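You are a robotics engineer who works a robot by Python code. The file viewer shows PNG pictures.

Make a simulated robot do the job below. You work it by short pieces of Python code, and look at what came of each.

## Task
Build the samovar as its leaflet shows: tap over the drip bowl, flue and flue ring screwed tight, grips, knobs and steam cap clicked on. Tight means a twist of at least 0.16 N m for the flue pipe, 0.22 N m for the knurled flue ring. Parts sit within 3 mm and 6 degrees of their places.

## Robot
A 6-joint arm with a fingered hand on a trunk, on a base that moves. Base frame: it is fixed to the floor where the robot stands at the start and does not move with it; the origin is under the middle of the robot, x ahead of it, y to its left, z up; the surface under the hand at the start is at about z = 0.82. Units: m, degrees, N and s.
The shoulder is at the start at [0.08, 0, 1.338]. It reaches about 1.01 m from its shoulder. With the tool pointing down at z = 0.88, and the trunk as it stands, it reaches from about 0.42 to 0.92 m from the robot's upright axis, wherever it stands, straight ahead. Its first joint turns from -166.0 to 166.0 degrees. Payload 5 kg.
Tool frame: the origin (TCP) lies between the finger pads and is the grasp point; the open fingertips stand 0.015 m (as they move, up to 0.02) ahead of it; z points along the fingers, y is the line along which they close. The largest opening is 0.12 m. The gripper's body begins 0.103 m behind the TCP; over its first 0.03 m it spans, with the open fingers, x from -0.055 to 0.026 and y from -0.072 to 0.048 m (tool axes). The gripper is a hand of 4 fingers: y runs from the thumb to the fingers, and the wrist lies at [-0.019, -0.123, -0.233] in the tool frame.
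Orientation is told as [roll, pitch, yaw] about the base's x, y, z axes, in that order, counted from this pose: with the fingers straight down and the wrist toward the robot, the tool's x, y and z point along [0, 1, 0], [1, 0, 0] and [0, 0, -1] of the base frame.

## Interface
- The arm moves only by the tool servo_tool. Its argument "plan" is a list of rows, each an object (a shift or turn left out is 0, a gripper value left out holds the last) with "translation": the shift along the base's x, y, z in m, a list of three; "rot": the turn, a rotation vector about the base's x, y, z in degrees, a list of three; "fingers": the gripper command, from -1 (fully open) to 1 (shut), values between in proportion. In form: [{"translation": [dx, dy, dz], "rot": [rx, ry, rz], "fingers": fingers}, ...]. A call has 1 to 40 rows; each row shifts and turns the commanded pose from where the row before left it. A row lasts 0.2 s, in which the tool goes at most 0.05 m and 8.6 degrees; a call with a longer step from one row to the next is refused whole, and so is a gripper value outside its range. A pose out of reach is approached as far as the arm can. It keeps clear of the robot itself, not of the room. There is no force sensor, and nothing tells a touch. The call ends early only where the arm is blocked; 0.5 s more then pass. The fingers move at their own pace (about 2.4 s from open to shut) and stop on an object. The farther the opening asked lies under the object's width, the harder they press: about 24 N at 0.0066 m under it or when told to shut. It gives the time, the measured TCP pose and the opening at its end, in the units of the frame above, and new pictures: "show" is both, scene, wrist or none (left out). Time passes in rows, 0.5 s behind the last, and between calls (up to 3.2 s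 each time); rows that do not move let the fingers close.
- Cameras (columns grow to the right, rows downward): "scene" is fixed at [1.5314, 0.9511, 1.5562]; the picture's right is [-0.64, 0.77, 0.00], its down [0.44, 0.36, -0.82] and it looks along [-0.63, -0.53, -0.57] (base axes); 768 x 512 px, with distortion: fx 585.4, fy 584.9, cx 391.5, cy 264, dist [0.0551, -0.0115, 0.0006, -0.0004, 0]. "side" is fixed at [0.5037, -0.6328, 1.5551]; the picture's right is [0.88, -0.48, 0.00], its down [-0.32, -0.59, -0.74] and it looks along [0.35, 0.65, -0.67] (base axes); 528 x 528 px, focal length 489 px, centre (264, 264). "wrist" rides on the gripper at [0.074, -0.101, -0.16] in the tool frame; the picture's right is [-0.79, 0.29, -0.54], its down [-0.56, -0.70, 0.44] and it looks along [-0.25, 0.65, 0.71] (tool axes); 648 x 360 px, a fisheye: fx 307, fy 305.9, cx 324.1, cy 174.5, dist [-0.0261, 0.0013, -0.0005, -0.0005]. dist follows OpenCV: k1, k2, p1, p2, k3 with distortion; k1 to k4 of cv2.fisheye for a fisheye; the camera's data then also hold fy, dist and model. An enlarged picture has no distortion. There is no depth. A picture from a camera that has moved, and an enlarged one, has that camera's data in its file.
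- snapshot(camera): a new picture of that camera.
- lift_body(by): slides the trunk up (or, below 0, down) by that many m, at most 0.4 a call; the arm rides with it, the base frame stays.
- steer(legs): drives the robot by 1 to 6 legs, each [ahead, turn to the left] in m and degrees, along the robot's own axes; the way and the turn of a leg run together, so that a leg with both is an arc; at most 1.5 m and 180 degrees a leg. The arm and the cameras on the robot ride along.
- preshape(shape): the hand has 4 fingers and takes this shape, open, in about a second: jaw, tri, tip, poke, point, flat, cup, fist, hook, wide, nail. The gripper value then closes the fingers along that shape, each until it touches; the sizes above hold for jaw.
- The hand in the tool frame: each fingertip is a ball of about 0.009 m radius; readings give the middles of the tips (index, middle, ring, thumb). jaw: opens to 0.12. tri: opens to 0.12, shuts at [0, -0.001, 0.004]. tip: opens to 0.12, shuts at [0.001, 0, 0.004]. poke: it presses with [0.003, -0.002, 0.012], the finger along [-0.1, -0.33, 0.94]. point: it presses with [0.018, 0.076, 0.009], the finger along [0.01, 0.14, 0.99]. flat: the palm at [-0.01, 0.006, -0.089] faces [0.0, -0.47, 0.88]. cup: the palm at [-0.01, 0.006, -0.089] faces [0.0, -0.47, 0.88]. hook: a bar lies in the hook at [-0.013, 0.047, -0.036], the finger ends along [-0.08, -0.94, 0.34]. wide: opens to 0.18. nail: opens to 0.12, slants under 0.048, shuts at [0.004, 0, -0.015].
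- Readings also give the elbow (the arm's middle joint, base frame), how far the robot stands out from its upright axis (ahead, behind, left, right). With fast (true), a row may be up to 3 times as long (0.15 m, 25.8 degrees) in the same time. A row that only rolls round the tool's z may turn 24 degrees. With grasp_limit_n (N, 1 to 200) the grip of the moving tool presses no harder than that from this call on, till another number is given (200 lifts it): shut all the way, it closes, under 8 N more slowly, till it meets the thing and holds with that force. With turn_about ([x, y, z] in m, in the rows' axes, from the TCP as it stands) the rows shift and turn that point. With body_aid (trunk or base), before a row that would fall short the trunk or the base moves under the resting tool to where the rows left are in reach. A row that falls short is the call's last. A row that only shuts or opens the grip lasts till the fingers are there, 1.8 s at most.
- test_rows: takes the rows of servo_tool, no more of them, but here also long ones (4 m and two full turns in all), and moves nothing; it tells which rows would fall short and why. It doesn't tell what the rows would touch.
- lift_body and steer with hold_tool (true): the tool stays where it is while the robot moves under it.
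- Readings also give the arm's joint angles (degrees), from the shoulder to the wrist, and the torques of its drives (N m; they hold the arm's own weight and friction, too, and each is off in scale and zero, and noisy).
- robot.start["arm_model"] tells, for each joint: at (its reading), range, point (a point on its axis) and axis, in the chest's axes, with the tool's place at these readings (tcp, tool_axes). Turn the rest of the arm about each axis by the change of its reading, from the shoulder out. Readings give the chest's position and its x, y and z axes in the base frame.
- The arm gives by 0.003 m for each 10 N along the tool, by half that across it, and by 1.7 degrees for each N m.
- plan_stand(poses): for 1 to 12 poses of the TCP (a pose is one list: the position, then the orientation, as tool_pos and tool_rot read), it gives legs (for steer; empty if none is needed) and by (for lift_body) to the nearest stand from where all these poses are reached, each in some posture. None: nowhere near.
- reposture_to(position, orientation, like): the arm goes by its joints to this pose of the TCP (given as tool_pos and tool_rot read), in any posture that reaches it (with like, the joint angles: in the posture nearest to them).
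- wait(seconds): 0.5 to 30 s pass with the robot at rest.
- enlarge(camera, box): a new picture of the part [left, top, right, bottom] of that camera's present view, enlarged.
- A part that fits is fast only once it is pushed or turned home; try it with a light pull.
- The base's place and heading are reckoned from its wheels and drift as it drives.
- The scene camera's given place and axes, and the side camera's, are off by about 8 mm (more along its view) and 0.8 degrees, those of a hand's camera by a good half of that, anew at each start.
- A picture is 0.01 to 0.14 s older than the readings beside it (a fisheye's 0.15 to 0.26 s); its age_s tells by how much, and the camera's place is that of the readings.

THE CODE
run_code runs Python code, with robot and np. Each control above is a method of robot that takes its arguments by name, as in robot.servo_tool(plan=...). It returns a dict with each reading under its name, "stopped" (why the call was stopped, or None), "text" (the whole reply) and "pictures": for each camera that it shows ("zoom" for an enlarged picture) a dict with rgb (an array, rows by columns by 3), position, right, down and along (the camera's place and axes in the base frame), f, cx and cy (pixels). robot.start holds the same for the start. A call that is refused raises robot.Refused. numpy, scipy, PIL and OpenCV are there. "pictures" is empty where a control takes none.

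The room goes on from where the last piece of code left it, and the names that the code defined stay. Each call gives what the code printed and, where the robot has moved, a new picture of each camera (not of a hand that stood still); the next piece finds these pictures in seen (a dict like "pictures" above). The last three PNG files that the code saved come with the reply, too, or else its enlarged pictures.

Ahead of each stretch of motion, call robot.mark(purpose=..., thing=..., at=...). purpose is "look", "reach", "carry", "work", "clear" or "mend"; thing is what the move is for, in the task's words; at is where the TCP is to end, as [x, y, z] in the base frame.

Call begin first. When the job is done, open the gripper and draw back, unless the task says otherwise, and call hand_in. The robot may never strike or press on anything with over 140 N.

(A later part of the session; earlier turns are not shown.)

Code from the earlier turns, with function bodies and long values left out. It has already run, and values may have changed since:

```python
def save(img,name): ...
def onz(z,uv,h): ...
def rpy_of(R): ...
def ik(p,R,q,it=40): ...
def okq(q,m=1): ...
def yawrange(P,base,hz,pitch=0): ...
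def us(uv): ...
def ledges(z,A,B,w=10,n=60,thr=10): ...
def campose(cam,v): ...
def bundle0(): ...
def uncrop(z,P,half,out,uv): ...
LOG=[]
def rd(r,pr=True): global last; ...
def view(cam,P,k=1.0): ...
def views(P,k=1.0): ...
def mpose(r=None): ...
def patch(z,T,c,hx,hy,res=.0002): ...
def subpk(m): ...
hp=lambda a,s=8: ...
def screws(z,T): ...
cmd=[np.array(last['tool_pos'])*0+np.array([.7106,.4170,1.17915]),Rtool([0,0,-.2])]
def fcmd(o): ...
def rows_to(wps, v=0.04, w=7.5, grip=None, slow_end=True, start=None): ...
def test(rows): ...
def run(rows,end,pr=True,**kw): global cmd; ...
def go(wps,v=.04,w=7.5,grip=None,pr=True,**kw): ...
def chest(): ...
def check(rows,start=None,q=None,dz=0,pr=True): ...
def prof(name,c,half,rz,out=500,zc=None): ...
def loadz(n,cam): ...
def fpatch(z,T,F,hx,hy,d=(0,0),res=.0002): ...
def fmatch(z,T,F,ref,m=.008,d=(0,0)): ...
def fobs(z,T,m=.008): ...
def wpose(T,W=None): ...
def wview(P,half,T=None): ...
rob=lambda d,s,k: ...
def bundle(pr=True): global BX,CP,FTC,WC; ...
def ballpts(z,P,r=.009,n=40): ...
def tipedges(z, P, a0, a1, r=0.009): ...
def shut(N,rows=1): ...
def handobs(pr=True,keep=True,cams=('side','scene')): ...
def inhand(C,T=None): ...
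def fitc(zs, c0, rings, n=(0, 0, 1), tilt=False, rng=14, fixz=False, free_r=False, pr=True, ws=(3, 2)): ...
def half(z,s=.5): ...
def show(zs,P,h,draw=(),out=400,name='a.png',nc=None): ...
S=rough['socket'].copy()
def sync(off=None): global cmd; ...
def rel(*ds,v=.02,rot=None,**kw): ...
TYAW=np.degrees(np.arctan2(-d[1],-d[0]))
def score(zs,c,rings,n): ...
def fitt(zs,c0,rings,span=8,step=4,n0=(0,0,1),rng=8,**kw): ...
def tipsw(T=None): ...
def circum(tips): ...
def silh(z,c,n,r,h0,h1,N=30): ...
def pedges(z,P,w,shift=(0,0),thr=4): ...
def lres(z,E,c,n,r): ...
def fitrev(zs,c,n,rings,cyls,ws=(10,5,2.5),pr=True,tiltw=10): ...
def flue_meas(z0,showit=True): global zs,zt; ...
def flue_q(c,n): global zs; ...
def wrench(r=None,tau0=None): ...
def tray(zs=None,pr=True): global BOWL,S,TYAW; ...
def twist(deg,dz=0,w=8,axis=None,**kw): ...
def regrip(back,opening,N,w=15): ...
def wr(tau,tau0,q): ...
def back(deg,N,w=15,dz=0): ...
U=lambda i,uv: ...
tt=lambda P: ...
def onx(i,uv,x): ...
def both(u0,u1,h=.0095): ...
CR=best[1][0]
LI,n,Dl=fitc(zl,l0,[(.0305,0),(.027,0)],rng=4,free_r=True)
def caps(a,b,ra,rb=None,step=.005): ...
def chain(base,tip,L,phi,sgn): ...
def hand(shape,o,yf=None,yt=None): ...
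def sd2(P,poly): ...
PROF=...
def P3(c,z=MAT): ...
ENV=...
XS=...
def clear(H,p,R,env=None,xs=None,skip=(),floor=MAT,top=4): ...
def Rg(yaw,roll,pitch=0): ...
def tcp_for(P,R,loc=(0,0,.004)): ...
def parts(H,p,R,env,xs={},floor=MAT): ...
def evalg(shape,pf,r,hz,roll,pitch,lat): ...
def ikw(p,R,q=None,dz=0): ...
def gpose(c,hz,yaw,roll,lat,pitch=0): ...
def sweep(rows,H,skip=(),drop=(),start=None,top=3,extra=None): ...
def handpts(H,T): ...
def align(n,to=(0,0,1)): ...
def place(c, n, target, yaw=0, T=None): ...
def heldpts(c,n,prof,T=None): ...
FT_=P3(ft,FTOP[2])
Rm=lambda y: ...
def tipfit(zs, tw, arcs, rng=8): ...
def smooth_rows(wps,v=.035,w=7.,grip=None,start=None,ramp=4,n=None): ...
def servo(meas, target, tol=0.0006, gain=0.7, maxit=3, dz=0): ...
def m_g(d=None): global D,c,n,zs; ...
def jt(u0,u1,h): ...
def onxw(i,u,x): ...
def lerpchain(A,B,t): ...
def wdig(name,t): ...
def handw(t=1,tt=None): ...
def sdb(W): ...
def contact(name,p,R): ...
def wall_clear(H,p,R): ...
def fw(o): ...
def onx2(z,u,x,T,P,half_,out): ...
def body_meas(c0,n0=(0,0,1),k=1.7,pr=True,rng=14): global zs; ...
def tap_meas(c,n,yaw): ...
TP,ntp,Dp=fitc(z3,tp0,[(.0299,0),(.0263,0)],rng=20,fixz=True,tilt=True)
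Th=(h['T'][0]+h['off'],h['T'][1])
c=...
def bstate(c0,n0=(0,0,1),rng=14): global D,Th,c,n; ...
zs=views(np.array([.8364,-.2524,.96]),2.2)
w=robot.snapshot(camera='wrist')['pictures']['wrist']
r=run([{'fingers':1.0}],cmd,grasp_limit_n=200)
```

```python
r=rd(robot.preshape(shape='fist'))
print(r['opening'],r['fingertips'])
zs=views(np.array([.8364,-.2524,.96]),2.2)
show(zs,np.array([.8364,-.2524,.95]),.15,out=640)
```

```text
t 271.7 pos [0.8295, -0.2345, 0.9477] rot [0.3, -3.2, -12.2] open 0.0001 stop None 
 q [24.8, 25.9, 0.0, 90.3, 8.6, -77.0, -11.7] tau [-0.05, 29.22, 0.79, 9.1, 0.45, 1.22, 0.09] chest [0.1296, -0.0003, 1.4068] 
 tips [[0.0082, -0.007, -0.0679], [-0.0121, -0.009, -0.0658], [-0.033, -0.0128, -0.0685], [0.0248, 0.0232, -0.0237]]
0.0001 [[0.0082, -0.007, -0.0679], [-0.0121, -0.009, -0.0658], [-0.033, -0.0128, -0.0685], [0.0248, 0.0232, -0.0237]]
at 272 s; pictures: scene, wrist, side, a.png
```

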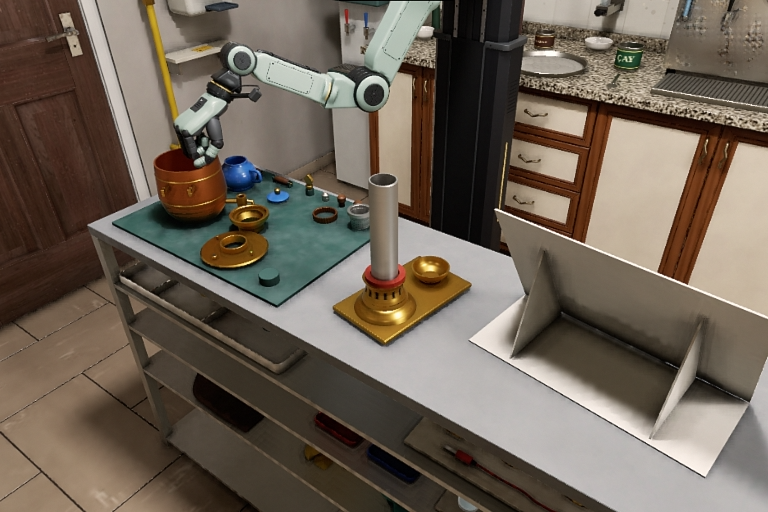

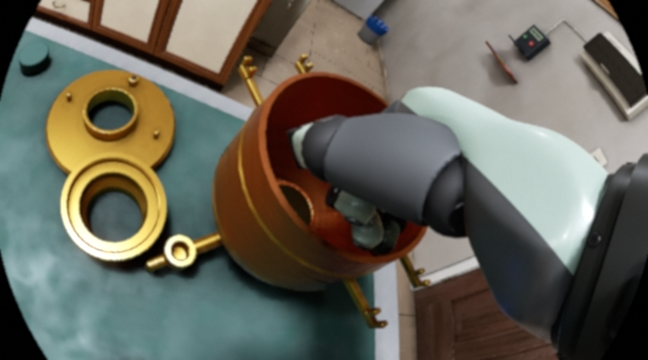

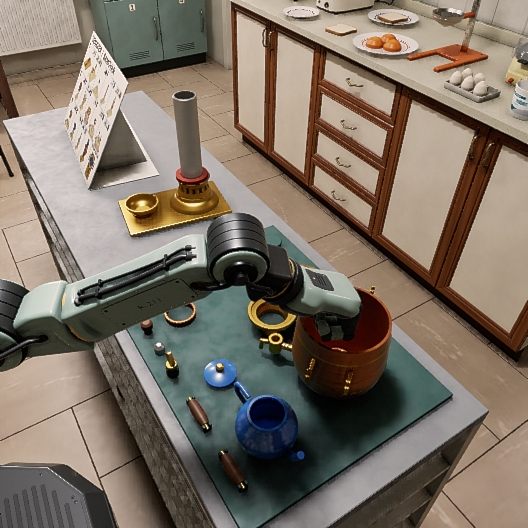

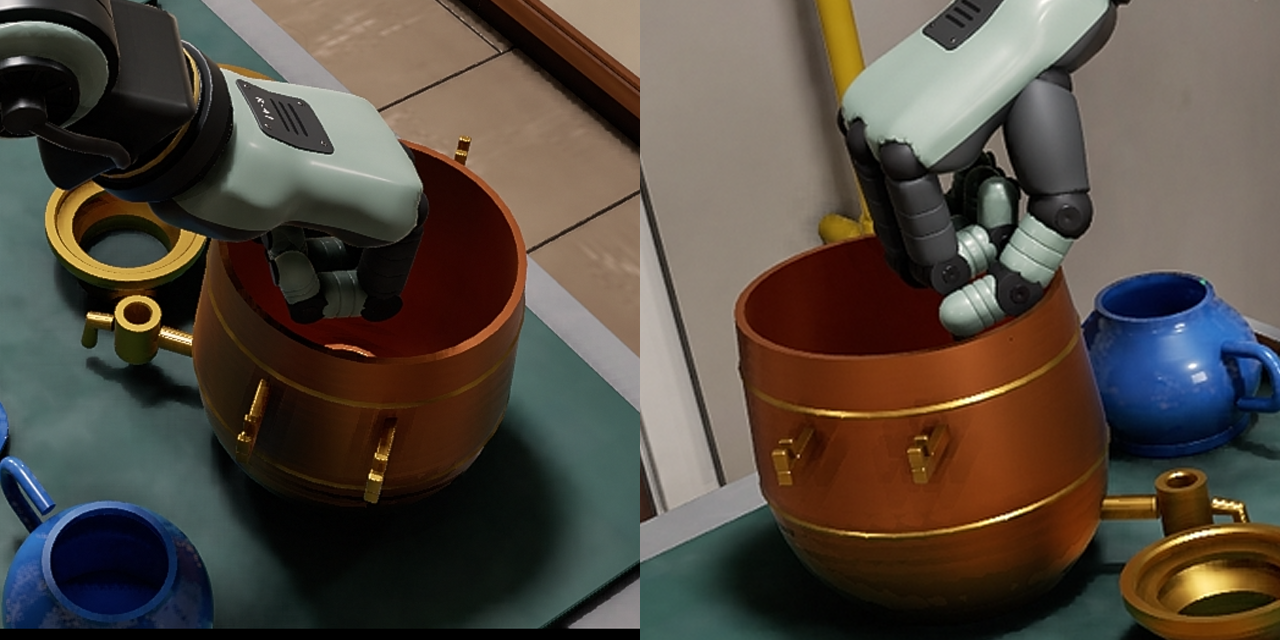

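```python
c,n,D=body_meas(np.array([.866,-.247,.979]),rng=30)
print(c,n)
show(zs,c-[0,0,.04],.13,draw=D,out=640)
```

```text
 fit [ 0.8682 -0.2432  0.979 ] tilt deg [-0.04 -0.  ] r [0.0717 0.0757 0.0796] inl [159, 135]
[ 0.8682 -0.2432  0.979 ] [-0.0007 -0.      1.    ]
at 272 s; pictures: a.png
```

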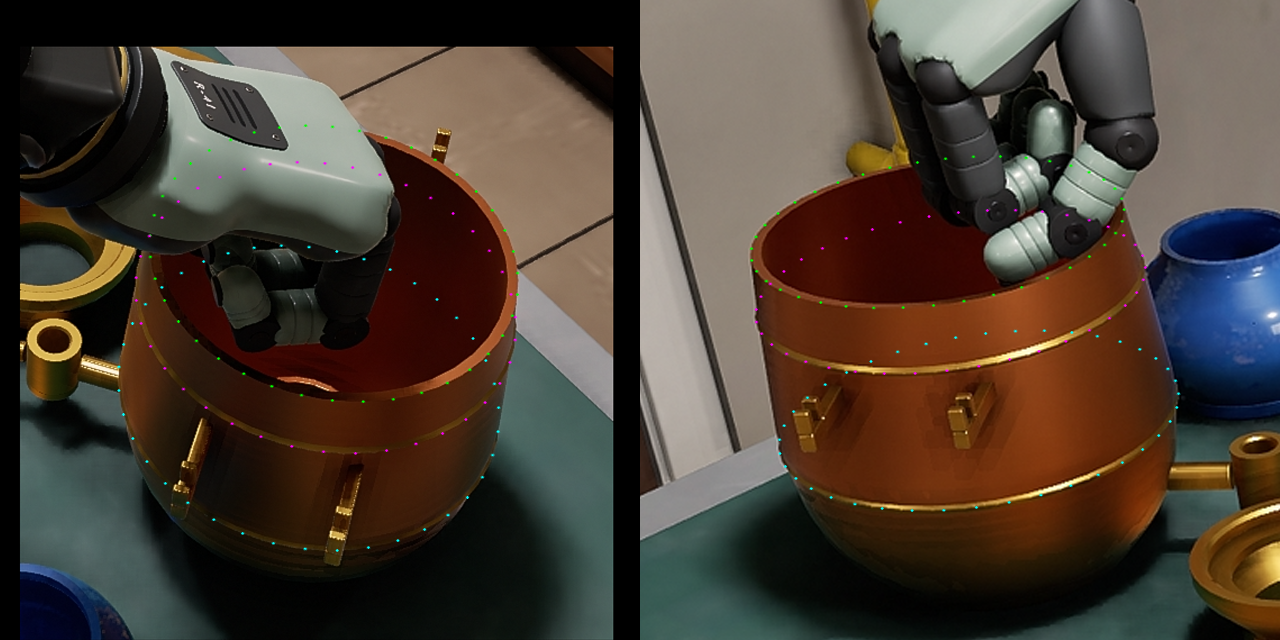

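```python
B0=c.copy()
z_=views(np.array([.79,-.165,.88]),1.5)
show(z_,np.array([.80,-.14,.87]),.09,out=640,name='b.png')
t,BY,z2,Dt=tap_meas(c,np.array([0,0,1.]),-47)
print(t)
show(z2,t,.03,draw=Dt,out=400,name='c.png')
print(CR,LI,TP); print(PROF.keys() if hasattr(PROF,'keys') else PROF); print(ENV); print(XS if not isinstance(XS,np.ndarray) else XS.shape)
```

```text
fit [ 0.794  -0.1596  0.8792] tilt deg [-0. -0.] r [0.012  0.0078] inl [229, 223]
 tap yaw -48.37 radius 0.1117
[ 0.794  -0.1596  0.8792]
[ 0.7848 -0.1308  0.8692] [ 0.9155 -0.0368  0.856 ] [ 0.7026 -0.2909  0.9032]
dict_keys(['collar', 'gasket', 'crown', 'lid', 'ring', 'strainer', 'knob', 'cap', 'key', 'tlid', 'teapot', 'body', 'flue', 'foot', 'bowl', 'peg', 'pipe'])
{'collar': ('collar', array([0.8548, 0.3562, 0.8662])), 'gasket': ('gasket', array([0.8548, 0.3562, 0.906 ])), 'crown': ('crown', array([ 0.7848, -0.1308,  0.83  ])), 'lid': ('lid', array([ 0.9155, -0.0368,  0.83  ])), 'ring': ('ring', array([0.6791, 0.0122, 0.83  ])), 'strainer': ('strainer', array([0.6539, 0.1068, 0.83  ])), 'knobA': ('knob', array([0.6101, 0.0027, 0.83  ])), 'knobB': ('knob', array([0.6066, 0.0552, 0.83  ])), 'cap': ('cap', array([ 0.6132, -0.0524,  0.83  ])), 'key': ('key', array([ 0.6161, -0.1061,  0.83  ])), 'tlid': ('tlid', array([ 0.6887, -0.1508,  0.83  ])), 'teapot': ('teapot', array([ 0.7026, -0.2909,  0.83  ])), 'body': ('body', array([ 0.8306, -0.2494,  0.83  ])), 'flue': ('flue', array([0.8548, 0.3562, 0.8662])), 'foot': ('foot', array([0.8548, 0.3562, 0.835 ])), 'bowl': ('bowl', array([0.7244, 0.3696, 0.835 ])), 'peg': ('peg', array([0.9407, 0.1099, 0.83  ]))}
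{'leaflet': array([[0.634 , 0.545 , 0.83  , 0.004 ],
       [0.6391, 0.5449, 0.8388, 0.004 ],
       [0.6443, 0.5447, 0.8477, 0.004 ],
       [0.6494, 0.5446, 0.8565, 0.004 ],
       [0.6546, 0.5444, 0.8653, 0.004 ],
       [0.6597, 0.5443, 0.8741, 0.004 ],
       [0.6648, 0.5442, 0.883 , 0.004 ],
       [0.67  , 0.544 , 0.8918, 0.004 ],
       [0.6751, 0.5439, 0.9006, 0.004 ],
       [0.6802, 0.5438, 0.9094, 0.004 ],
       [0.6854, 0.5436, 0.9183, 0.004 ],
       [0.6905, 0.5435, 0.9271, 0.004 ],
       [0.6957, 0.5433, 0.9359, 0.004 ],
       [0.7008, 0.5432, 0.9448, 0.004 ],
       [0.7059, 0.5431, 0.9536, 0.004 ],
       [0.7111, 0.5429, 0.9624, 0.004 ],
       [0.7162, 0.5428, 0.9712, 0.004 ],
       [0.7213, 0.5427, 0.9801, 0.004 ],
       [0.7265, 0.5425, 0.9889, 0.004 ],
       [0.7316, 0.5424, 0.9977, 0.004 ],
       [0.7368, 0.5422, 1.0066, 0.004 ],
       [0.7419, 0.5421, 1.0154, 0.004 ],
       [0.747 , 0.542 , 1.0242, 0.004 ],
       [0.7522, 0.5418, 1.033 , 0.004 ],
       [0.7573, 0.5417, 1.0419, 0.004 ],
       [0.7624, 0.5416, 1.0507, 0.004 ],
       [0.7676, 0.5414, 1.0595, 0.004 ],
       [0.7727, 0.5413, 1.0683, 0.004 ],
       [0.7779, 0.5411, 1.0772, 0.004 ],
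       [0.783 , 0.541 , 1.086 , 0.004 ],
       [0.783 , 0.541 , 1.086 , 0.004 ],
       [0.783 , 0.5514, 1.086 , 0.004 ],
       [0.783 , 0.5617, 1.086 , 0.004 ],
       [0.783 , 0.5721, 1.086 , 0.004 ],
       [0.783 , 0.5824, 1.086 , 0.004 ],
       [0.783 , 0.5928, 1.086 , 0.004 ],
       [0.783 , 0.6032, 1.086 , 0.004 ],
       [0.783 , 0.6135, 1.086 , 0.004 ],
       [0.783 , 0.6239, 1.086 , 0.004 ],
       [0.783 , 0.6342, 1.086 , 0.004 ],
       [0.783 , 0.6446, 1.086 , 0.004 ],
       [0.783 , 0.655 , 1.086 , 0.004 ],
       [0.783 , 0.6653, 1.086 , 0.004 ],
       [0.783 , 0.6757, 1.086 , 0.004 ],
       [0.783 , 0.686 , 1.086 , 0.004 ],
       [0.783 , 0.6964, 1.086 , 0.004 ],
       [0.783 , 0.7068, 1.086 , 0.004 ],
       [0.783 , 0.7171, 1.086 , 0.004 ],
       [0.783 , 0.7275, 1.086 , 0.004 ],
       [0.783 , 0.7378, 1.086 , 0.004 ],
       [0.783 , 0.7482, 1.086 , 0.004 ],
       [0.783 , 0.7586, 1.086 , 0.004 ],
       [0.783 , 0.7689, 1.086 , 0.004 ],
       [0.783 , 0.7793, 1.086 , 0.004 ],
       [0.783 , 0.7896, 1.086 , 0.004 ],
       [0.783 , 0.8   , 1.086 , 0.004 ]])}
at 272 s; pictures: b.png, c.png
```

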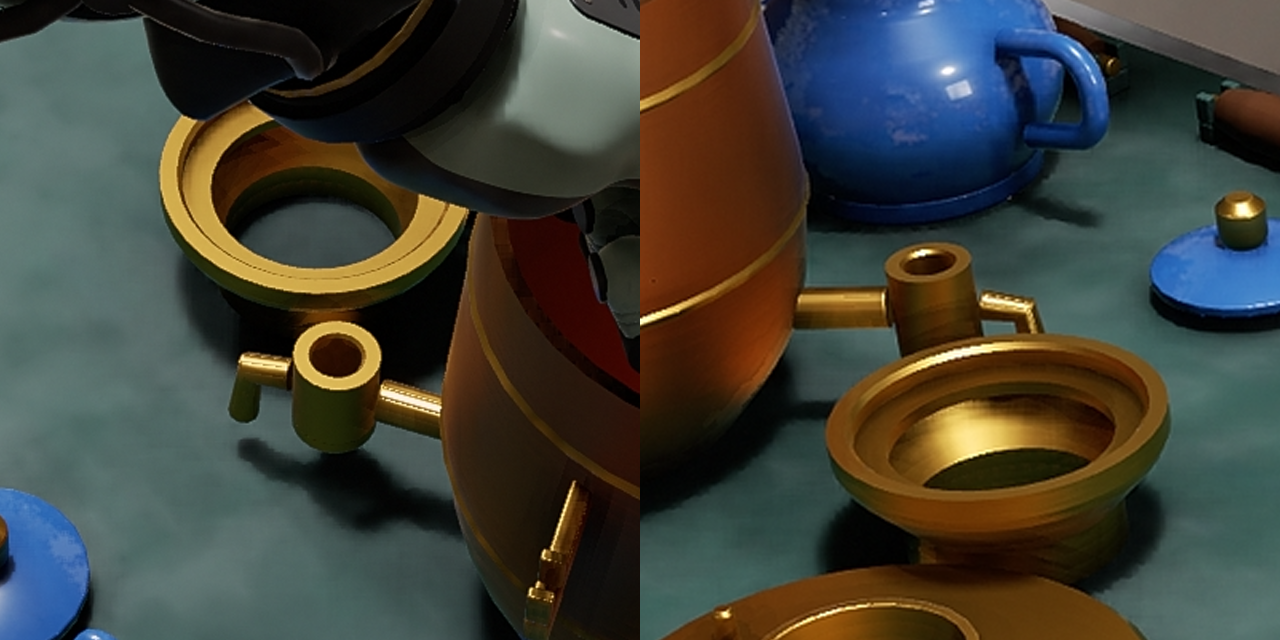

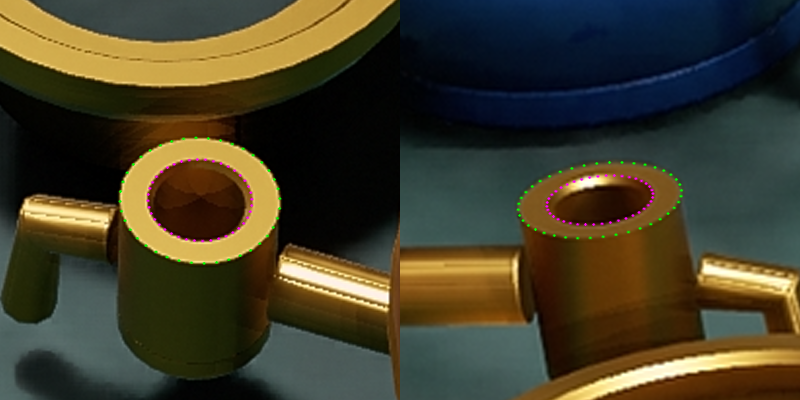

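```python
print(PROF['body']); print(PROF['crown'])
z_=views(np.array([.822,-.10,.86]),1.2)
p1=onz(z_[1],uncrop(z_[1],np.array([.822,-.10,.869]),.05,100,(50,50)),.869)
cc,_,Dc=fitc(z_,np.array([.822,-.100,.869]),[(.046,0,'near')],rng=60,fixz=True)
show(z_,cc,.06,draw=Dc,out=400,name='c.png')
print(TYAW)
```

```text
[(0.035, 0), (0.06, 0.018), (0.074, 0.045), (0.08, 0.066), (0.0755, 0.124), (0.072, 0.1495)]
[(0.03, 0), (0.03, 0.013), (0.046, 0.032), (0.046, 0.039)]
 fit [ 0.8268 -0.0903  0.869 ] tilt deg [-0. -0.] r [0.046] inl [56, 18]
-5.3919537914325355
at 272 s; pictures: c.png
```

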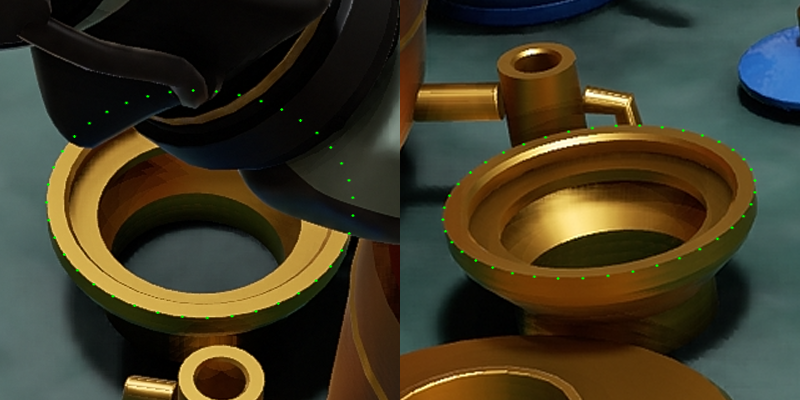

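```python
CR=cc.copy();ENV['crown']=('crown',np.r_[CR[:2],.83]);ENV['body']=('body',np.r_[B0[:2],.83])
OUT=[(.035,-.1495),(.06,-.1315),(.074,-.1045),(.0787,-.0839),(.0775,-.055),(.0748,-.0259),(.0717,0)]
SHELL=OUT+[(r-.004,h) for r,h in OUT[::-1]]
def dshell(H,p,R,c,n=np.array([0,0,1.])):
    o={}
    for k,A in H.items():
        W=A[:,:3]@R.T+p-c;h=W@n;r=np.linalg.norm(W-h[:,None]*n,axis=1)
        o[k]=round(float((sd2(np.c_[r,h],SHELL)-A[:,3]).min()*1e3),1)
    return o
def dflue(H,p,R):
    o={}
    for k,A in H.items():
        W=A[:,:3]@R.T+p-FT_;o[k]=round(float((sd2(np.c_[np.hypot(W[:,0],W[:,1]),W[:,2]],[(0,-.25),(.026,-.25),(.026,0),(0,0)])-A[:,3]).min()*1e3),1)
    return o
def wallpose(c,yaw,pitch,depth,r=.0765,xo=-.011):
    R=Rg(yaw,0,pitch);f=np.array([np.cos(np.radians(yaw)),np.sin(np.radians(yaw)),0]);l=np.array([-f[1],f[0],0])
    return c-f*r-l*xo-np.array([0,0,depth])-R[:,2]*.0045,R
BF=np.array([S[0],S[1],1.0645])
for depth in(.06,.075,.085):
  for pitch in(-8,-11,-14,-17):
    p,R=wallpose(B0,BY,pitch,depth);H=hand('jaw',.005)
    p2,R2=wallpose(BF,TYAW,pitch,depth)
    print(depth,pitch,dshell(H,p,R,B0),'flue',min(dflue(H,p2,R2).values()),min(dflue(hand('jaw',.03),p2,R2).values()))
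p,R=wallpose(B0,BY,-13,.075);print(p,ikw(p,R))
for dz in(0,.21):
    p2,R2=wallpose(BF+[0,0,dz],TYAW,-13,.075);print(p2,ikw(p2,R2))
```

```text
0.06 -8 {'idx': 1.2, 'idxT': -3.2, 'mid': 4.9, 'midT': -0.5, 'ring': -1.4, 'ringT': -6.1, 'th': 8.3, 'thT': 2.0, 'palm': 34.2, 'wrist': 87.2} flue 9.9 2.9
0.06 -11 {'idx': -1.6, 'idxT': -3.3, 'mid': 4.3, 'midT': -0.7, 'ring': -2.1, 'ringT': -6.4, 'th': 8.5, 'thT': 1.9, 'palm': 34.6, 'wrist': 89.7} flue 13.8 5.5
0.06 -14 {'idx': -4.4, 'idxT': -3.5, 'mid': 2.0, 'midT': -0.8, 'ring': -2.9, 'ringT': -6.8, 'th': 8.8, 'thT': 1.8, 'palm': 35.0, 'wrist': 92.3} flue 16.4 8.2
0.06 -17 {'idx': -6.8, 'idxT': -3.6, 'mid': -1.0, 'midT': -1.0, 'ring': -4.8, 'ringT': -7.3, 'th': 9.0, 'thT': 1.7, 'palm': 35.8, 'wrist': 95.0} flue 18.9 9.6
0.075 -8 {'idx': 0.5, 'idxT': -2.6, 'mid': 5.7, 'midT': 0.1, 'ring': -0.3, 'ringT': -5.3, 'th': 7.6, 'thT': 1.3, 'palm': 19.2, 'wrist': 77.1} flue 9.9 2.9
0.075 -11 {'idx': -3.1, 'idxT': -2.7, 'mid': 4.6, 'midT': -0.0, 'ring': -3.0, 'ringT': -5.7, 'th': 7.9, 'thT': 1.3, 'palm': 19.6, 'wrist': 80.4} flue 13.8 5.5
0.075 -14 {'idx': -6.4, 'idxT': -2.8, 'mid': 0.8, 'midT': -0.2, 'ring': -6.0, 'ringT': -6.1, 'th': 8.2, 'thT': 1.2, 'palm': 20.1, 'wrist': 83.8} flue 16.4 8.2
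0.075 -17 {'idx': -9.5, 'idxT': -3.0, 'mid': -2.9, 'midT': -0.4, 'ring': -8.8, 'ringT': -6.5, 'th': 8.4, 'thT': 1.0, 'palm': 21.2, 'wrist': 87.3} flue 18.9 9.6
0.085 -8 {'idx': -0.0, 'idxT': -2.2, 'mid': 6.1, 'midT': 0.4, 'ring': -1.2, 'ringT': -4.9, 'th': 7.2, 'thT': 1.2, 'palm': 9.2, 'wrist': 71.0} flue 9.9 2.9
0.085 -11 {'idx': -4.0, 'idxT': -2.3, 'mid': 4.4, 'midT': 0.4, 'ring': -4.9, 'ringT': -5.3, 'th': 7.5, 'thT': 1.2, 'palm': 9.6, 'wrist': 74.9} flue 13.8 5.5
0.085 -14 {'idx': -7.6, 'idxT': -2.4, 'mid': 0.0, 'midT': 0.2, 'ring': -8.0, 'ringT': -5.7, 'th': 7.8, 'thT': 1.3, 'palm': 10.3, 'wrist': 78.9} flue 16.4 8.2
0.085 -17 {'idx': -11.5, 'idxT': -2.6, 'mid': -4.0, 'midT': 0.0, 'ring': -11.7, 'ringT': -6.1, 'th': 8.0, 'thT': 1.3, 'palm': 11.8, 'wrist': 83.0} flue 18.9 9.6
[ 0.8249 -0.1779  0.9084] (array([  6.9285,  17.071 ,   0.    ,  92.7215, -32.2775, -71.0766,  40.9686]), np.float64(2.614384037738039e-07))
[0.7787 0.3744 0.9939] (array([-43.5318,  28.0541,   0.    ,  90.297 , -35.5526, -81.9903,  41.8978]), np.float64(5.970429332696326e-08))
[0.7787 0.3744 1.2039] (array([ -43.5324,   45.1759,    0.    ,   99.7221,  -36.3294, -103.6177,   26.3915]), np.float64(3.7562060938891386e-07))
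at 272 s; pictures: none, as the robot has not moved
```

```python
def closeon(p,R,c):
    out={};H={}
    for k in('idx','mid','ring','th'):
        for y in np.arange(.035,.005,-.0005):
            h=hand('jaw',.01,yf=y,yt=y);d=dshell({k+'T':h[k+'T']},p,R,c)[k+'T']
            if d<=0: break
        H[k]=h[k];H[k+'T']=h[k+'T'];out[k]=(round(y*1e3,1),dshell({k:h[k]},p,R,c)[k])
    H['palm']=h['palm'];H['wrist']=h['wrist']
    return out,H
for r_ in(.0765,.079,.081):
 for xo in(-.011,-.014):
  for pitch in(-8,-11,-14):
    p,R=wallpose(B0,BY,pitch,.075,r=r_,xo=xo);o,H=closeon(p,R,B0);p2,R2=wallpose(BF,TYAW,pitch,.075,r=r_,xo=xo)
    print(r_,xo,pitch,o,'flue',min(dflue(H,p2,R2).values()))
print(robot.start['arm_model'].keys() if hasattr(robot.start['arm_model'],'keys') else '', [ (j['range']) for j in robot.start['arm_model']['joints']] if 'joints' in robot.start['arm_model'] else robot.start['arm_model'])
```

```text
0.0765 -0.011 -8 {'idx': (np.float64(14.0), 1.1), 'mid': (np.float64(11.0), 5.2), 'ring': (np.float64(17.0), 3.0), 'th': (np.float64(10.0), 6.1)} flue 9.9
0.0765 -0.011 -11 {'idx': (np.float64(14.0), -2.4), 'mid': (np.float64(11.5), 4.6), 'ring': (np.float64(17.5), 0.1), 'th': (np.float64(10.0), 6.4)} flue 12.2
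0.0765 -0.011 -14 {'idx': (np.float64(14.5), -5.6), 'mid': (np.float64(11.5), 0.8), 'ring': (np.float64(18.0), -2.7), 'th': (np.float64(10.0), 6.7)} flue 14.2
0.0765 -0.014 -8 {'idx': (np.float64(15.0), 0.1), 'mid': (np.float64(11.0), 5.3), 'ring': (np.float64(16.0), 4.0), 'th': (np.float64(9.5), 6.0)} flue 9.5
0.0765 -0.014 -11 {'idx': (np.float64(15.0), -3.4), 'mid': (np.float64(11.5), 4.6), 'ring': (np.float64(16.5), 1.0), 'th': (np.float64(9.5), 6.4)} flue 11.4
0.0765 -0.014 -14 {'idx': (np.float64(15.5), -6.4), 'mid': (np.float64(11.5), 0.8), 'ring': (np.float64(17.0), -2.0), 'th': (np.float64(9.5), 6.7)} flue 13.4
0.079 -0.011 -8 {'idx': (np.float64(16.5), -0.5), 'mid': (np.float64(14.0), 5.5), 'ring': (np.float64(19.5), 2.0), 'th': (np.float64(7.5), 6.1)} flue 10.5
0.079 -0.011 -11 {'idx': (np.float64(17.0), -3.9), 'mid': (np.float64(14.0), 2.9), 'ring': (np.float64(20.0), -1.0), 'th': (np.float64(7.5), 6.5)} flue 12.5
0.079 -0.011 -14 {'idx': (np.float64(17.0), -7.1), 'mid': (np.float64(14.0), -1.0), 'ring': (np.float64(20.5), -3.6), 'th': (np.float64(7.5), 6.8)} flue 14.5
0.079 -0.014 -8 {'idx': (np.float64(17.5), -1.5), 'mid': (np.float64(13.5), 5.1), 'ring': (np.float64(18.5), 2.9), 'th': (np.float64(7.0), 6.1)} flue 9.7
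0.079 -0.014 -11 {'idx': (np.float64(18.0), -4.8), 'mid': (np.float64(14.0), 2.9), 'ring': (np.float64(19.0), -0.1), 'th': (np.float64(7.0), 6.4)} flue 11.6
0.079 -0.014 -14 {'idx': (np.float64(18.0), -7.7), 'mid': (np.float64(14.0), -1.0), 'ring': (np.float64(19.5), -2.9), 'th': (np.float64(7.0), 6.8)} flue 13.7
0.081 -0.011 -8 {'idx': (np.float64(18.5), -1.8), 'mid': (np.float64(16.0), 5.3), 'ring': (np.float64(21.5), 1.1), 'th': (np.float64(5.5), 6.2)} flue 10.8
0.081 -0.011 -11 {'idx': (np.float64(19.0), -5.2), 'mid': (np.float64(16.0), 1.4), 'ring': (np.float64(22.0), -1.8), 'th': (np.float64(5.5), 6.6)} flue 12.8
0.081 -0.011 -14 {'idx': (np.float64(19.0), -8.0), 'mid': (np.float64(16.0), -2.3), 'ring': (np.float64(23.0), -4.0), 'th': (np.float64(5.5), 6.9)} flue 14.6
0.081 -0.014 -8 {'idx': (np.float64(19.5), -2.8), 'mid': (np.float64(15.5), 4.9), 'ring': (np.float64(20.5), 2.0), 'th': (np.float64(5.5), 6.6)} flue 9.9
0.081 -0.014 -11 {'idx': (np.float64(20.0), -6.1), 'mid': (np.float64(16.0), 1.4), 'ring': (np.float64(21.0), -0.9), 'th': (np.float64(5.5), 7.0)} flue 11.9
0.081 -0.014 -14 {'idx': (np.float64(20.0), -8.6), 'mid': (np.float64(16.0), -2.3), 'ring': (np.float64(21.5), -3.6), 'th': (np.float64(5.5), 7.3)} flue 14.1
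dict_keys(['at', 'range', 'point', 'axis', 'slides', 'tcp', 'tool_axes']) {'at': [-46.65, 46.57, 0.0, 98.52, -28.79, -114.74, 27.29], 'range': [[-164.0, 164.0], [-66.0, 124.0], [0.0, 0.0], [2.0, 147.0], [-164.0, 164.0], [-115.0, 115.0], [-172.0, 172.0]], 'point': [[0.0799, -0.0002, 0.1051], [0.0799, -0.0002, 0.0001], [0.1408, 0.0643, -0.0839], [0.3011, 0.2342, -0.2516], [0.3656, 0.3025, -0.1846], [0.4564, 0.3986, 0.005], [0.4985, 0.3987, -0.0509]], 'axis': [[0.0001, 0.0002, -1.0], [0.7272, -0.6865, 0.0], [0.0, 0.0, 0.0], [0.7272, -0.6865, 0.0], [0.3928, 0.416, 0.8202], [0.3662, -0.8888, 0.2755], [0.6018, 0.0004, -0.7986]], 'slides': [False, False, False, False, False, False, False], 'tcp': [0.5793, 0.4182, -0.228], 'tool_axes': [[0.0, 1.0, 0.0005], [1.0, 0.0, 0.0], [0.0, 0.0005, -1.0]]}
at 272 s; pictures: none, as the robot has not moved
```

```python
pg,Rgp=wallpose(B0,BY,-9,.075,r=.0755,xo=-.009);print(pg,closeon(pg,Rgp,B0)[0])
f=np.array([np.cos(np.radians(BY)),np.sin(np.radians(BY)),0])
ppre=pg+[0,0,.106]+f*.004
sync()
rows,end=rows_to([(cmd[0]+[0,0,.034],None),(ppre,Rgp)],v=.025,w=7.5)
check(rows);print(ppre)
robot.mark(purpose='reach',thing='body',at=[float(x) for x in pg])
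run(rows,end)
rd(robot.preshape(shape='jaw'))
c,n,D=body_meas(B0);h=handobs()
show(zs,c+[0,0,0],.13,draw=D,out=560)
```

```text
[ 0.8243 -0.1802  0.9085] {'idx': (np.float64(12.5), 1.2), 'mid': (np.float64(10.5), 5.5), 'ring': (np.float64(17.0), 1.8), 'th': (np.float64(11.0), 6.0)}
8 rows; qmin [  9.  24.  92. -27. -88. -12.] qmax [ 25.  27. 102.   8. -79.  31.] step 8.0 err 0.0 OK
[ 0.8269 -0.1832  1.0145]
t 273.7 pos [0.8288, -0.1845, 1.0127] rot [0.5, -9.1, -48.9] open 0.1151 stop None 
 q [8.9, 25.2, 0.0, 100.9, -27.1, -87.6, 31.3] tau [0.21, 29.23, 1.14, 8.18, -0.82, 1.08, 0.11] chest [0.1301, -0.0008, 1.4068] 
 tips [[0.0078, -0.0066, -0.0682], [-0.0122, -0.0083, -0.0678], [-0.033, -0.012, -0.0746], [0.0253, 0.0199, -0.0222]]
 meas-cmd mm [ 1.9 -1.3 -1.8] deg [ 0.25 -0.44 -0.45] 
t 274.6 pos [0.8289, -0.1844, 1.0123] rot [0.3, -9.0, -48.5] open 0.114 stop None 
 q [8.9, 25.2, 0.0, 100.8, -27.0, -87.6, 31.1] tau [0.01, 29.27, 0.87, 8.55, -0.98, 1.2, 0.1] chest [0.1301, -0.0006, 1.4068] 
 tips [[0.0082, 0.0649, 0.0049], [-0.0146, 0.0655, 0.0053], [-0.0365, 0.064, 0.0015], [0.0028, -0.0657, 0.0041]]
 fit [ 0.8683 -0.2432  0.979 ] tilt deg [-0.02 -0.01] r [0.0717 0.0757 0.0796] inl [162, 136]
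 hand seen [('side', 0), ('side', 1)] seen-read mm [-0.  -0.1  0.3] seen-cmd [ 1.9 -1.3 -1.8]
at 275 s; pictures: scene, wrist, side, a.png
```

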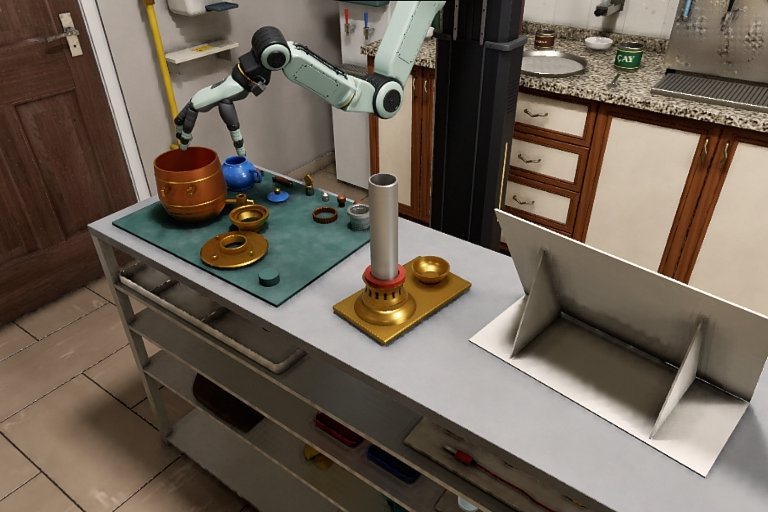

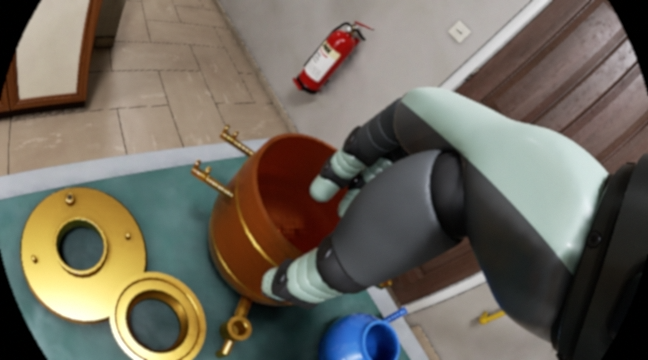

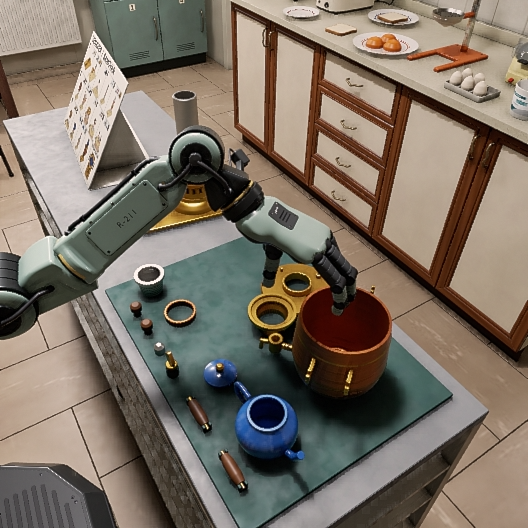

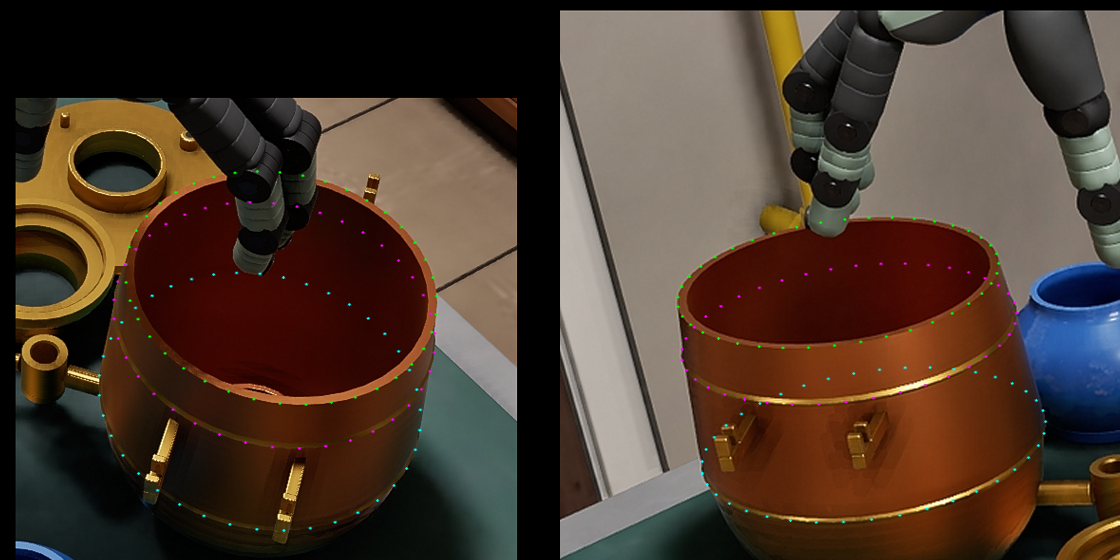

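```python
rows,end=rows_to([(pg,Rgp)],v=.016,grip=.042)
p=cmd[0].copy()
for i,r in enumerate(rows):
    p=p+r['translation'];o=max(.042,.12-.01*i);d=dshell(hand('jaw',o),p,Rgp,B0);print(i,round(o,3),min(d,key=d.get),min(d.values()))
check(rows)
run(rows,end)
c,n,D=body_meas(B0);h=handobs()
print(dshell(hand('jaw',last['opening']),*mpose(),c))
show(zs,c-[0.02,-.02,.03],.12,draw=D,out=640)
```

```text
0 0.12 ringT 47.1
1 0.11 ringT 36.0
2 0.1 ringT 28.1
3 0.09 ring 22.8
4 0.08 ring 19.6
5 0.07 ring 19.1
6 0.06 ring 10.7
7 0.05 ring 7.2
8 rows; qmin [  8.  19.  92. -29. -87.  31.] qmax [  9.  24. 101. -27. -74.  38.] step 2.0 err 0.0 OK
t 276.6 pos [0.8271, -0.1837, 0.9069] rot [0.3, -9.0, -48.5] open 0.0402 stop None 
 q [8.8, 19.3, 0.0, 91.0, -28.3, -73.7, 38.6] tau [-0.08, 26.18, 1.13, 9.24, -1.04, 1.06, 0.15] chest [0.1299, -0.0005, 1.4068] 
 tips [[0.0073, 0.0299, 0.0046], [-0.0145, 0.0299, 0.005], [-0.0368, 0.0312, 0.0001], [0.001, -0.0295, 0.0039]]
 meas-cmd mm [ 2.8 -3.5 -1.6] deg [ 0.2  -0.22 -0.08] 
 fit [ 0.8683 -0.2432  0.979 ] tilt deg [-0.02 -0.02] r [0.0717 0.0757 0.0796] inl [155, 138]
 hand seen [('side', 0), ('side', 1)] seen-read mm [-1.1  0.5  0. ] seen-cmd [ 1.7 -3.  -1.6]
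{'idx': 10.6, 'idxT': 19.6, 'mid': 19.4, 'midT': 22.4, 'ring': 8.0, 'ringT': 13.9, 'th': 17.9, 'thT': 12.9, 'palm': 17.6, 'wrist': 73.1}
at 277 s; pictures: scene, wrist, side, a.png
```

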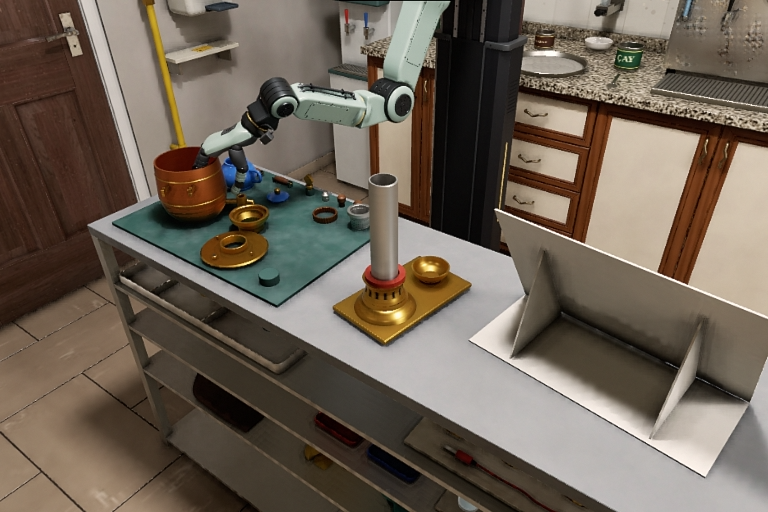

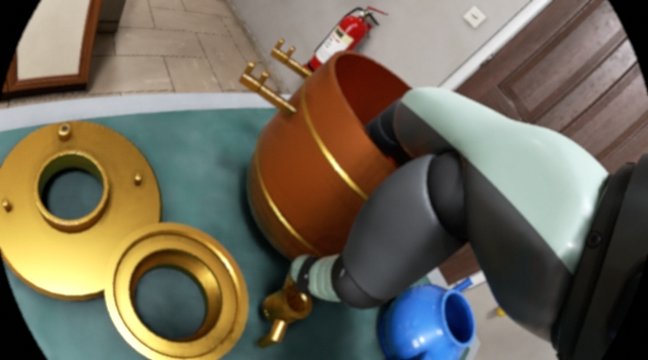

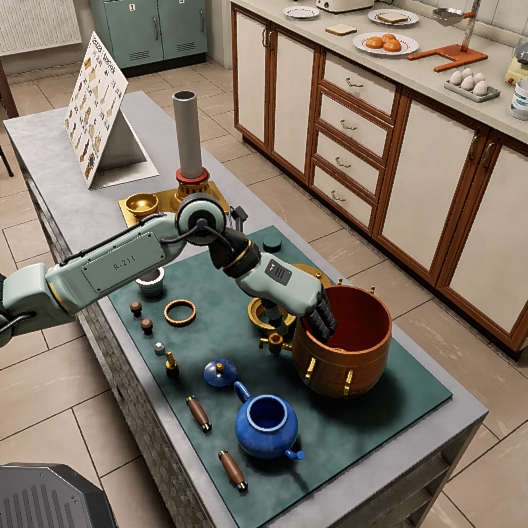

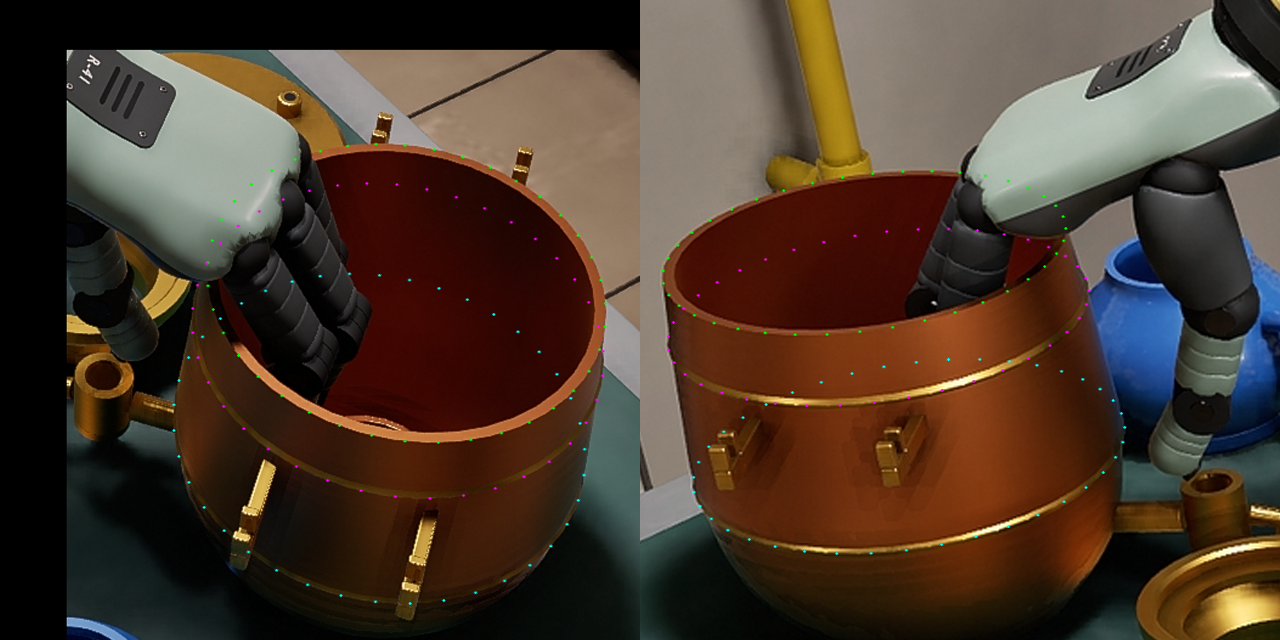

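```python
rows,end=rows_to([(cmd[0]-f*.0025+[0,0,.001],None)],grip=.03)
rows+= [{'fingers':1.0}]
run(rows,end,grasp_limit_n=200)
tau_b0=last['joint torques']
c,n,D=body_meas(B0);h=handobs()
print(last['opening'],last['fingertips'])
show(zs,c-[0.02,-.02,.03],.12,draw=D,out=640)
```

```text
t 279.3 pos [0.8268, -0.1823, 0.9066] rot [0.3, -8.4, -48.7] open 0.0 stop None 
 q [8.7, 19.5, 0.0, 91.1, -28.0, -74.4, 38.5] tau [-0.41, 31.48, 1.02, 10.71, -1.21, 1.6, 0.13] chest [0.1296, -0.0005, 1.4066] 
 tips [[0.0101, 0.0033, 0.0051], [-0.0127, 0.0049, 0.0031], [-0.0366, 0.0087, -0.0004], [0.0024, -0.0125, 0.0038]]
 meas-cmd mm [ 4.2 -4.  -2.9] deg [ 0.65  0.18 -0.28] 
 fit [ 0.8673 -0.2381  0.98  ] tilt deg [-0.52  1.06] r [0.0717 0.0757 0.0796] inl [156, 133]
 hand seen [('side', 0), ('side', 1)] seen-read mm [-1.5  0.8 -0. ] seen-cmd [ 2.7 -3.1 -2.9]
0.0 [[0.0101, 0.0033, 0.0051], [-0.0127, 0.0049, 0.0031], [-0.0366, 0.0087, -0.0004], [0.0024, -0.0125, 0.0038]]
at 279 s; pictures: scene, wrist, side, a.png
```

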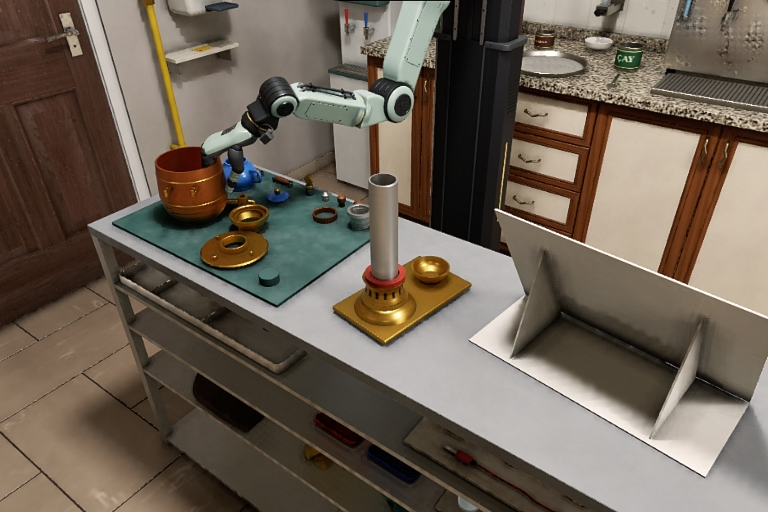

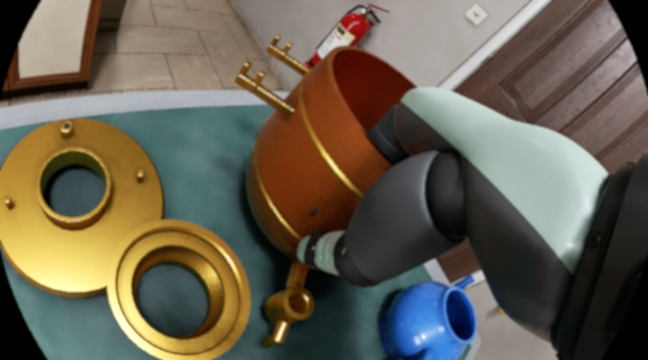

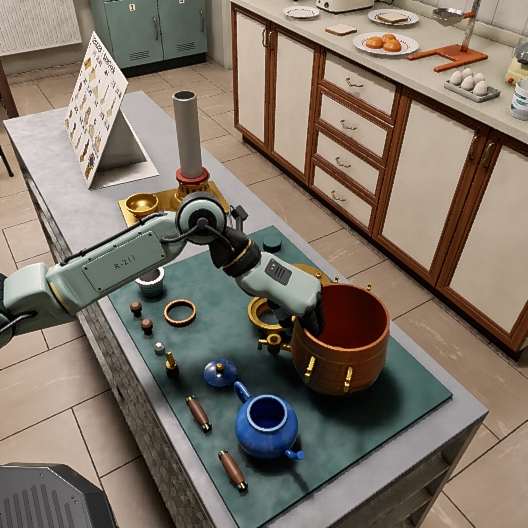

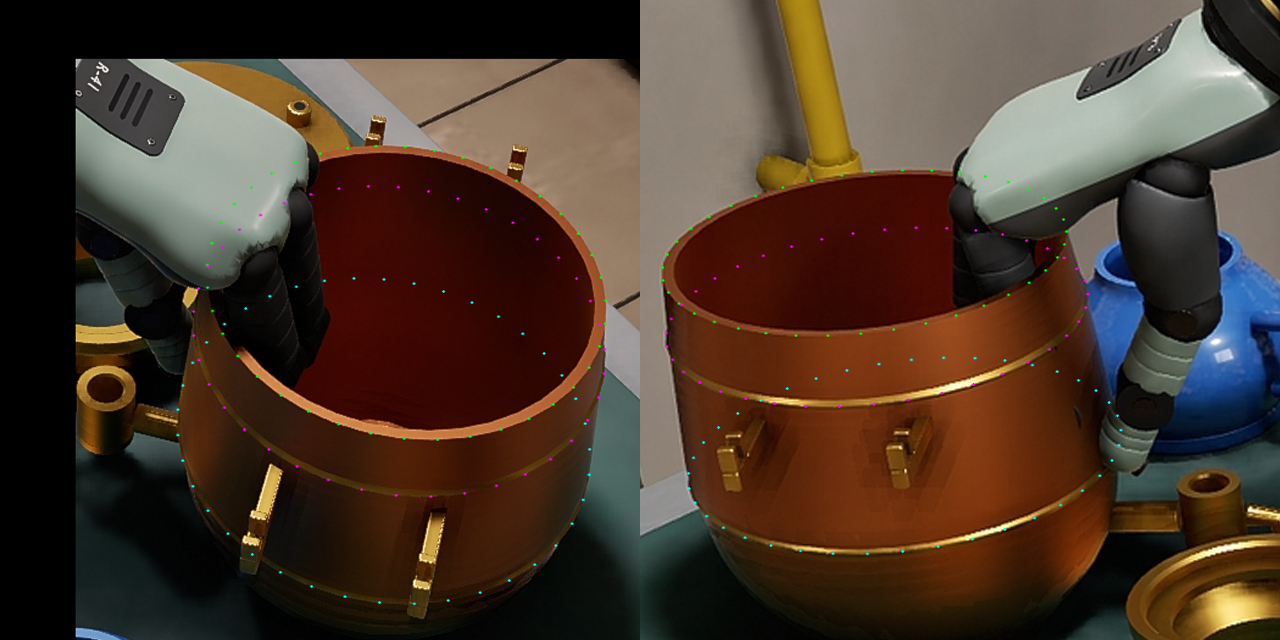

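```python
robot.mark(purpose='carry',thing='body',at=[0.779,0.372,0.994])
Th0=(h['T'][0]+h['off'],h['T'][1]);print('before',np.round(inhand(c,Th0)*1e3,1),np.round(Th0[1].T@n,4))
rows,end=smooth_rows([(cmd[0]+[0,0,.026],None)],v=.005,ramp=3)
run(rows,end)
bstate(c+[0,0,.02],n,rng=24);print(np.round(Th[1].T@n,4))
show(zs,c-[0.02,-.02,.05],.13,draw=D,out=640)
```

```text
before [ -5.5  80.2 -62.3] [ 0.0105  0.1264 -0.9919]
t 281.9 pos [0.826, -0.1815, 0.9335] rot [0.1, -9.1, -48.7] open 0.0 stop None 
 q [8.4, 20.1, 0.0, 94.6, -28.2, -77.7, 36.8] tau [-0.26, 34.17, 0.82, 12.18, -2.05, 2.1, 0.28] chest [0.1315, 0.0002, 1.4072] 
 tips [[0.0054, 0.005, 0.0043], [-0.0146, 0.0049, 0.0038], [-0.0354, 0.0083, 0.0008], [0.0003, -0.0122, 0.0035]]
 meas-cmd mm [ 3.4 -3.2 -2. ] deg [-0.01 -0.14 -0.31] 
 fit [ 0.8678 -0.2395  1.0047] tilt deg [1.46 0.68] r [0.0717 0.0757 0.0796] inl [157, 124]
  in hand mm [ -6.4  83.1 -58.6] force [-0.5  0.3  7.4 -1.4 -0.  -1. ] open 0.0 [[0.0054, 0.005, 0.0043], [-0.0146, 0.0049, 0.0038], [-0.0354, 0.0083, 0.0008], [0.0003, -0.0122, 0.0035]]
[ 0.0286  0.1659 -0.9857]
at 282 s; pictures: scene, wrist, side, a.png
```

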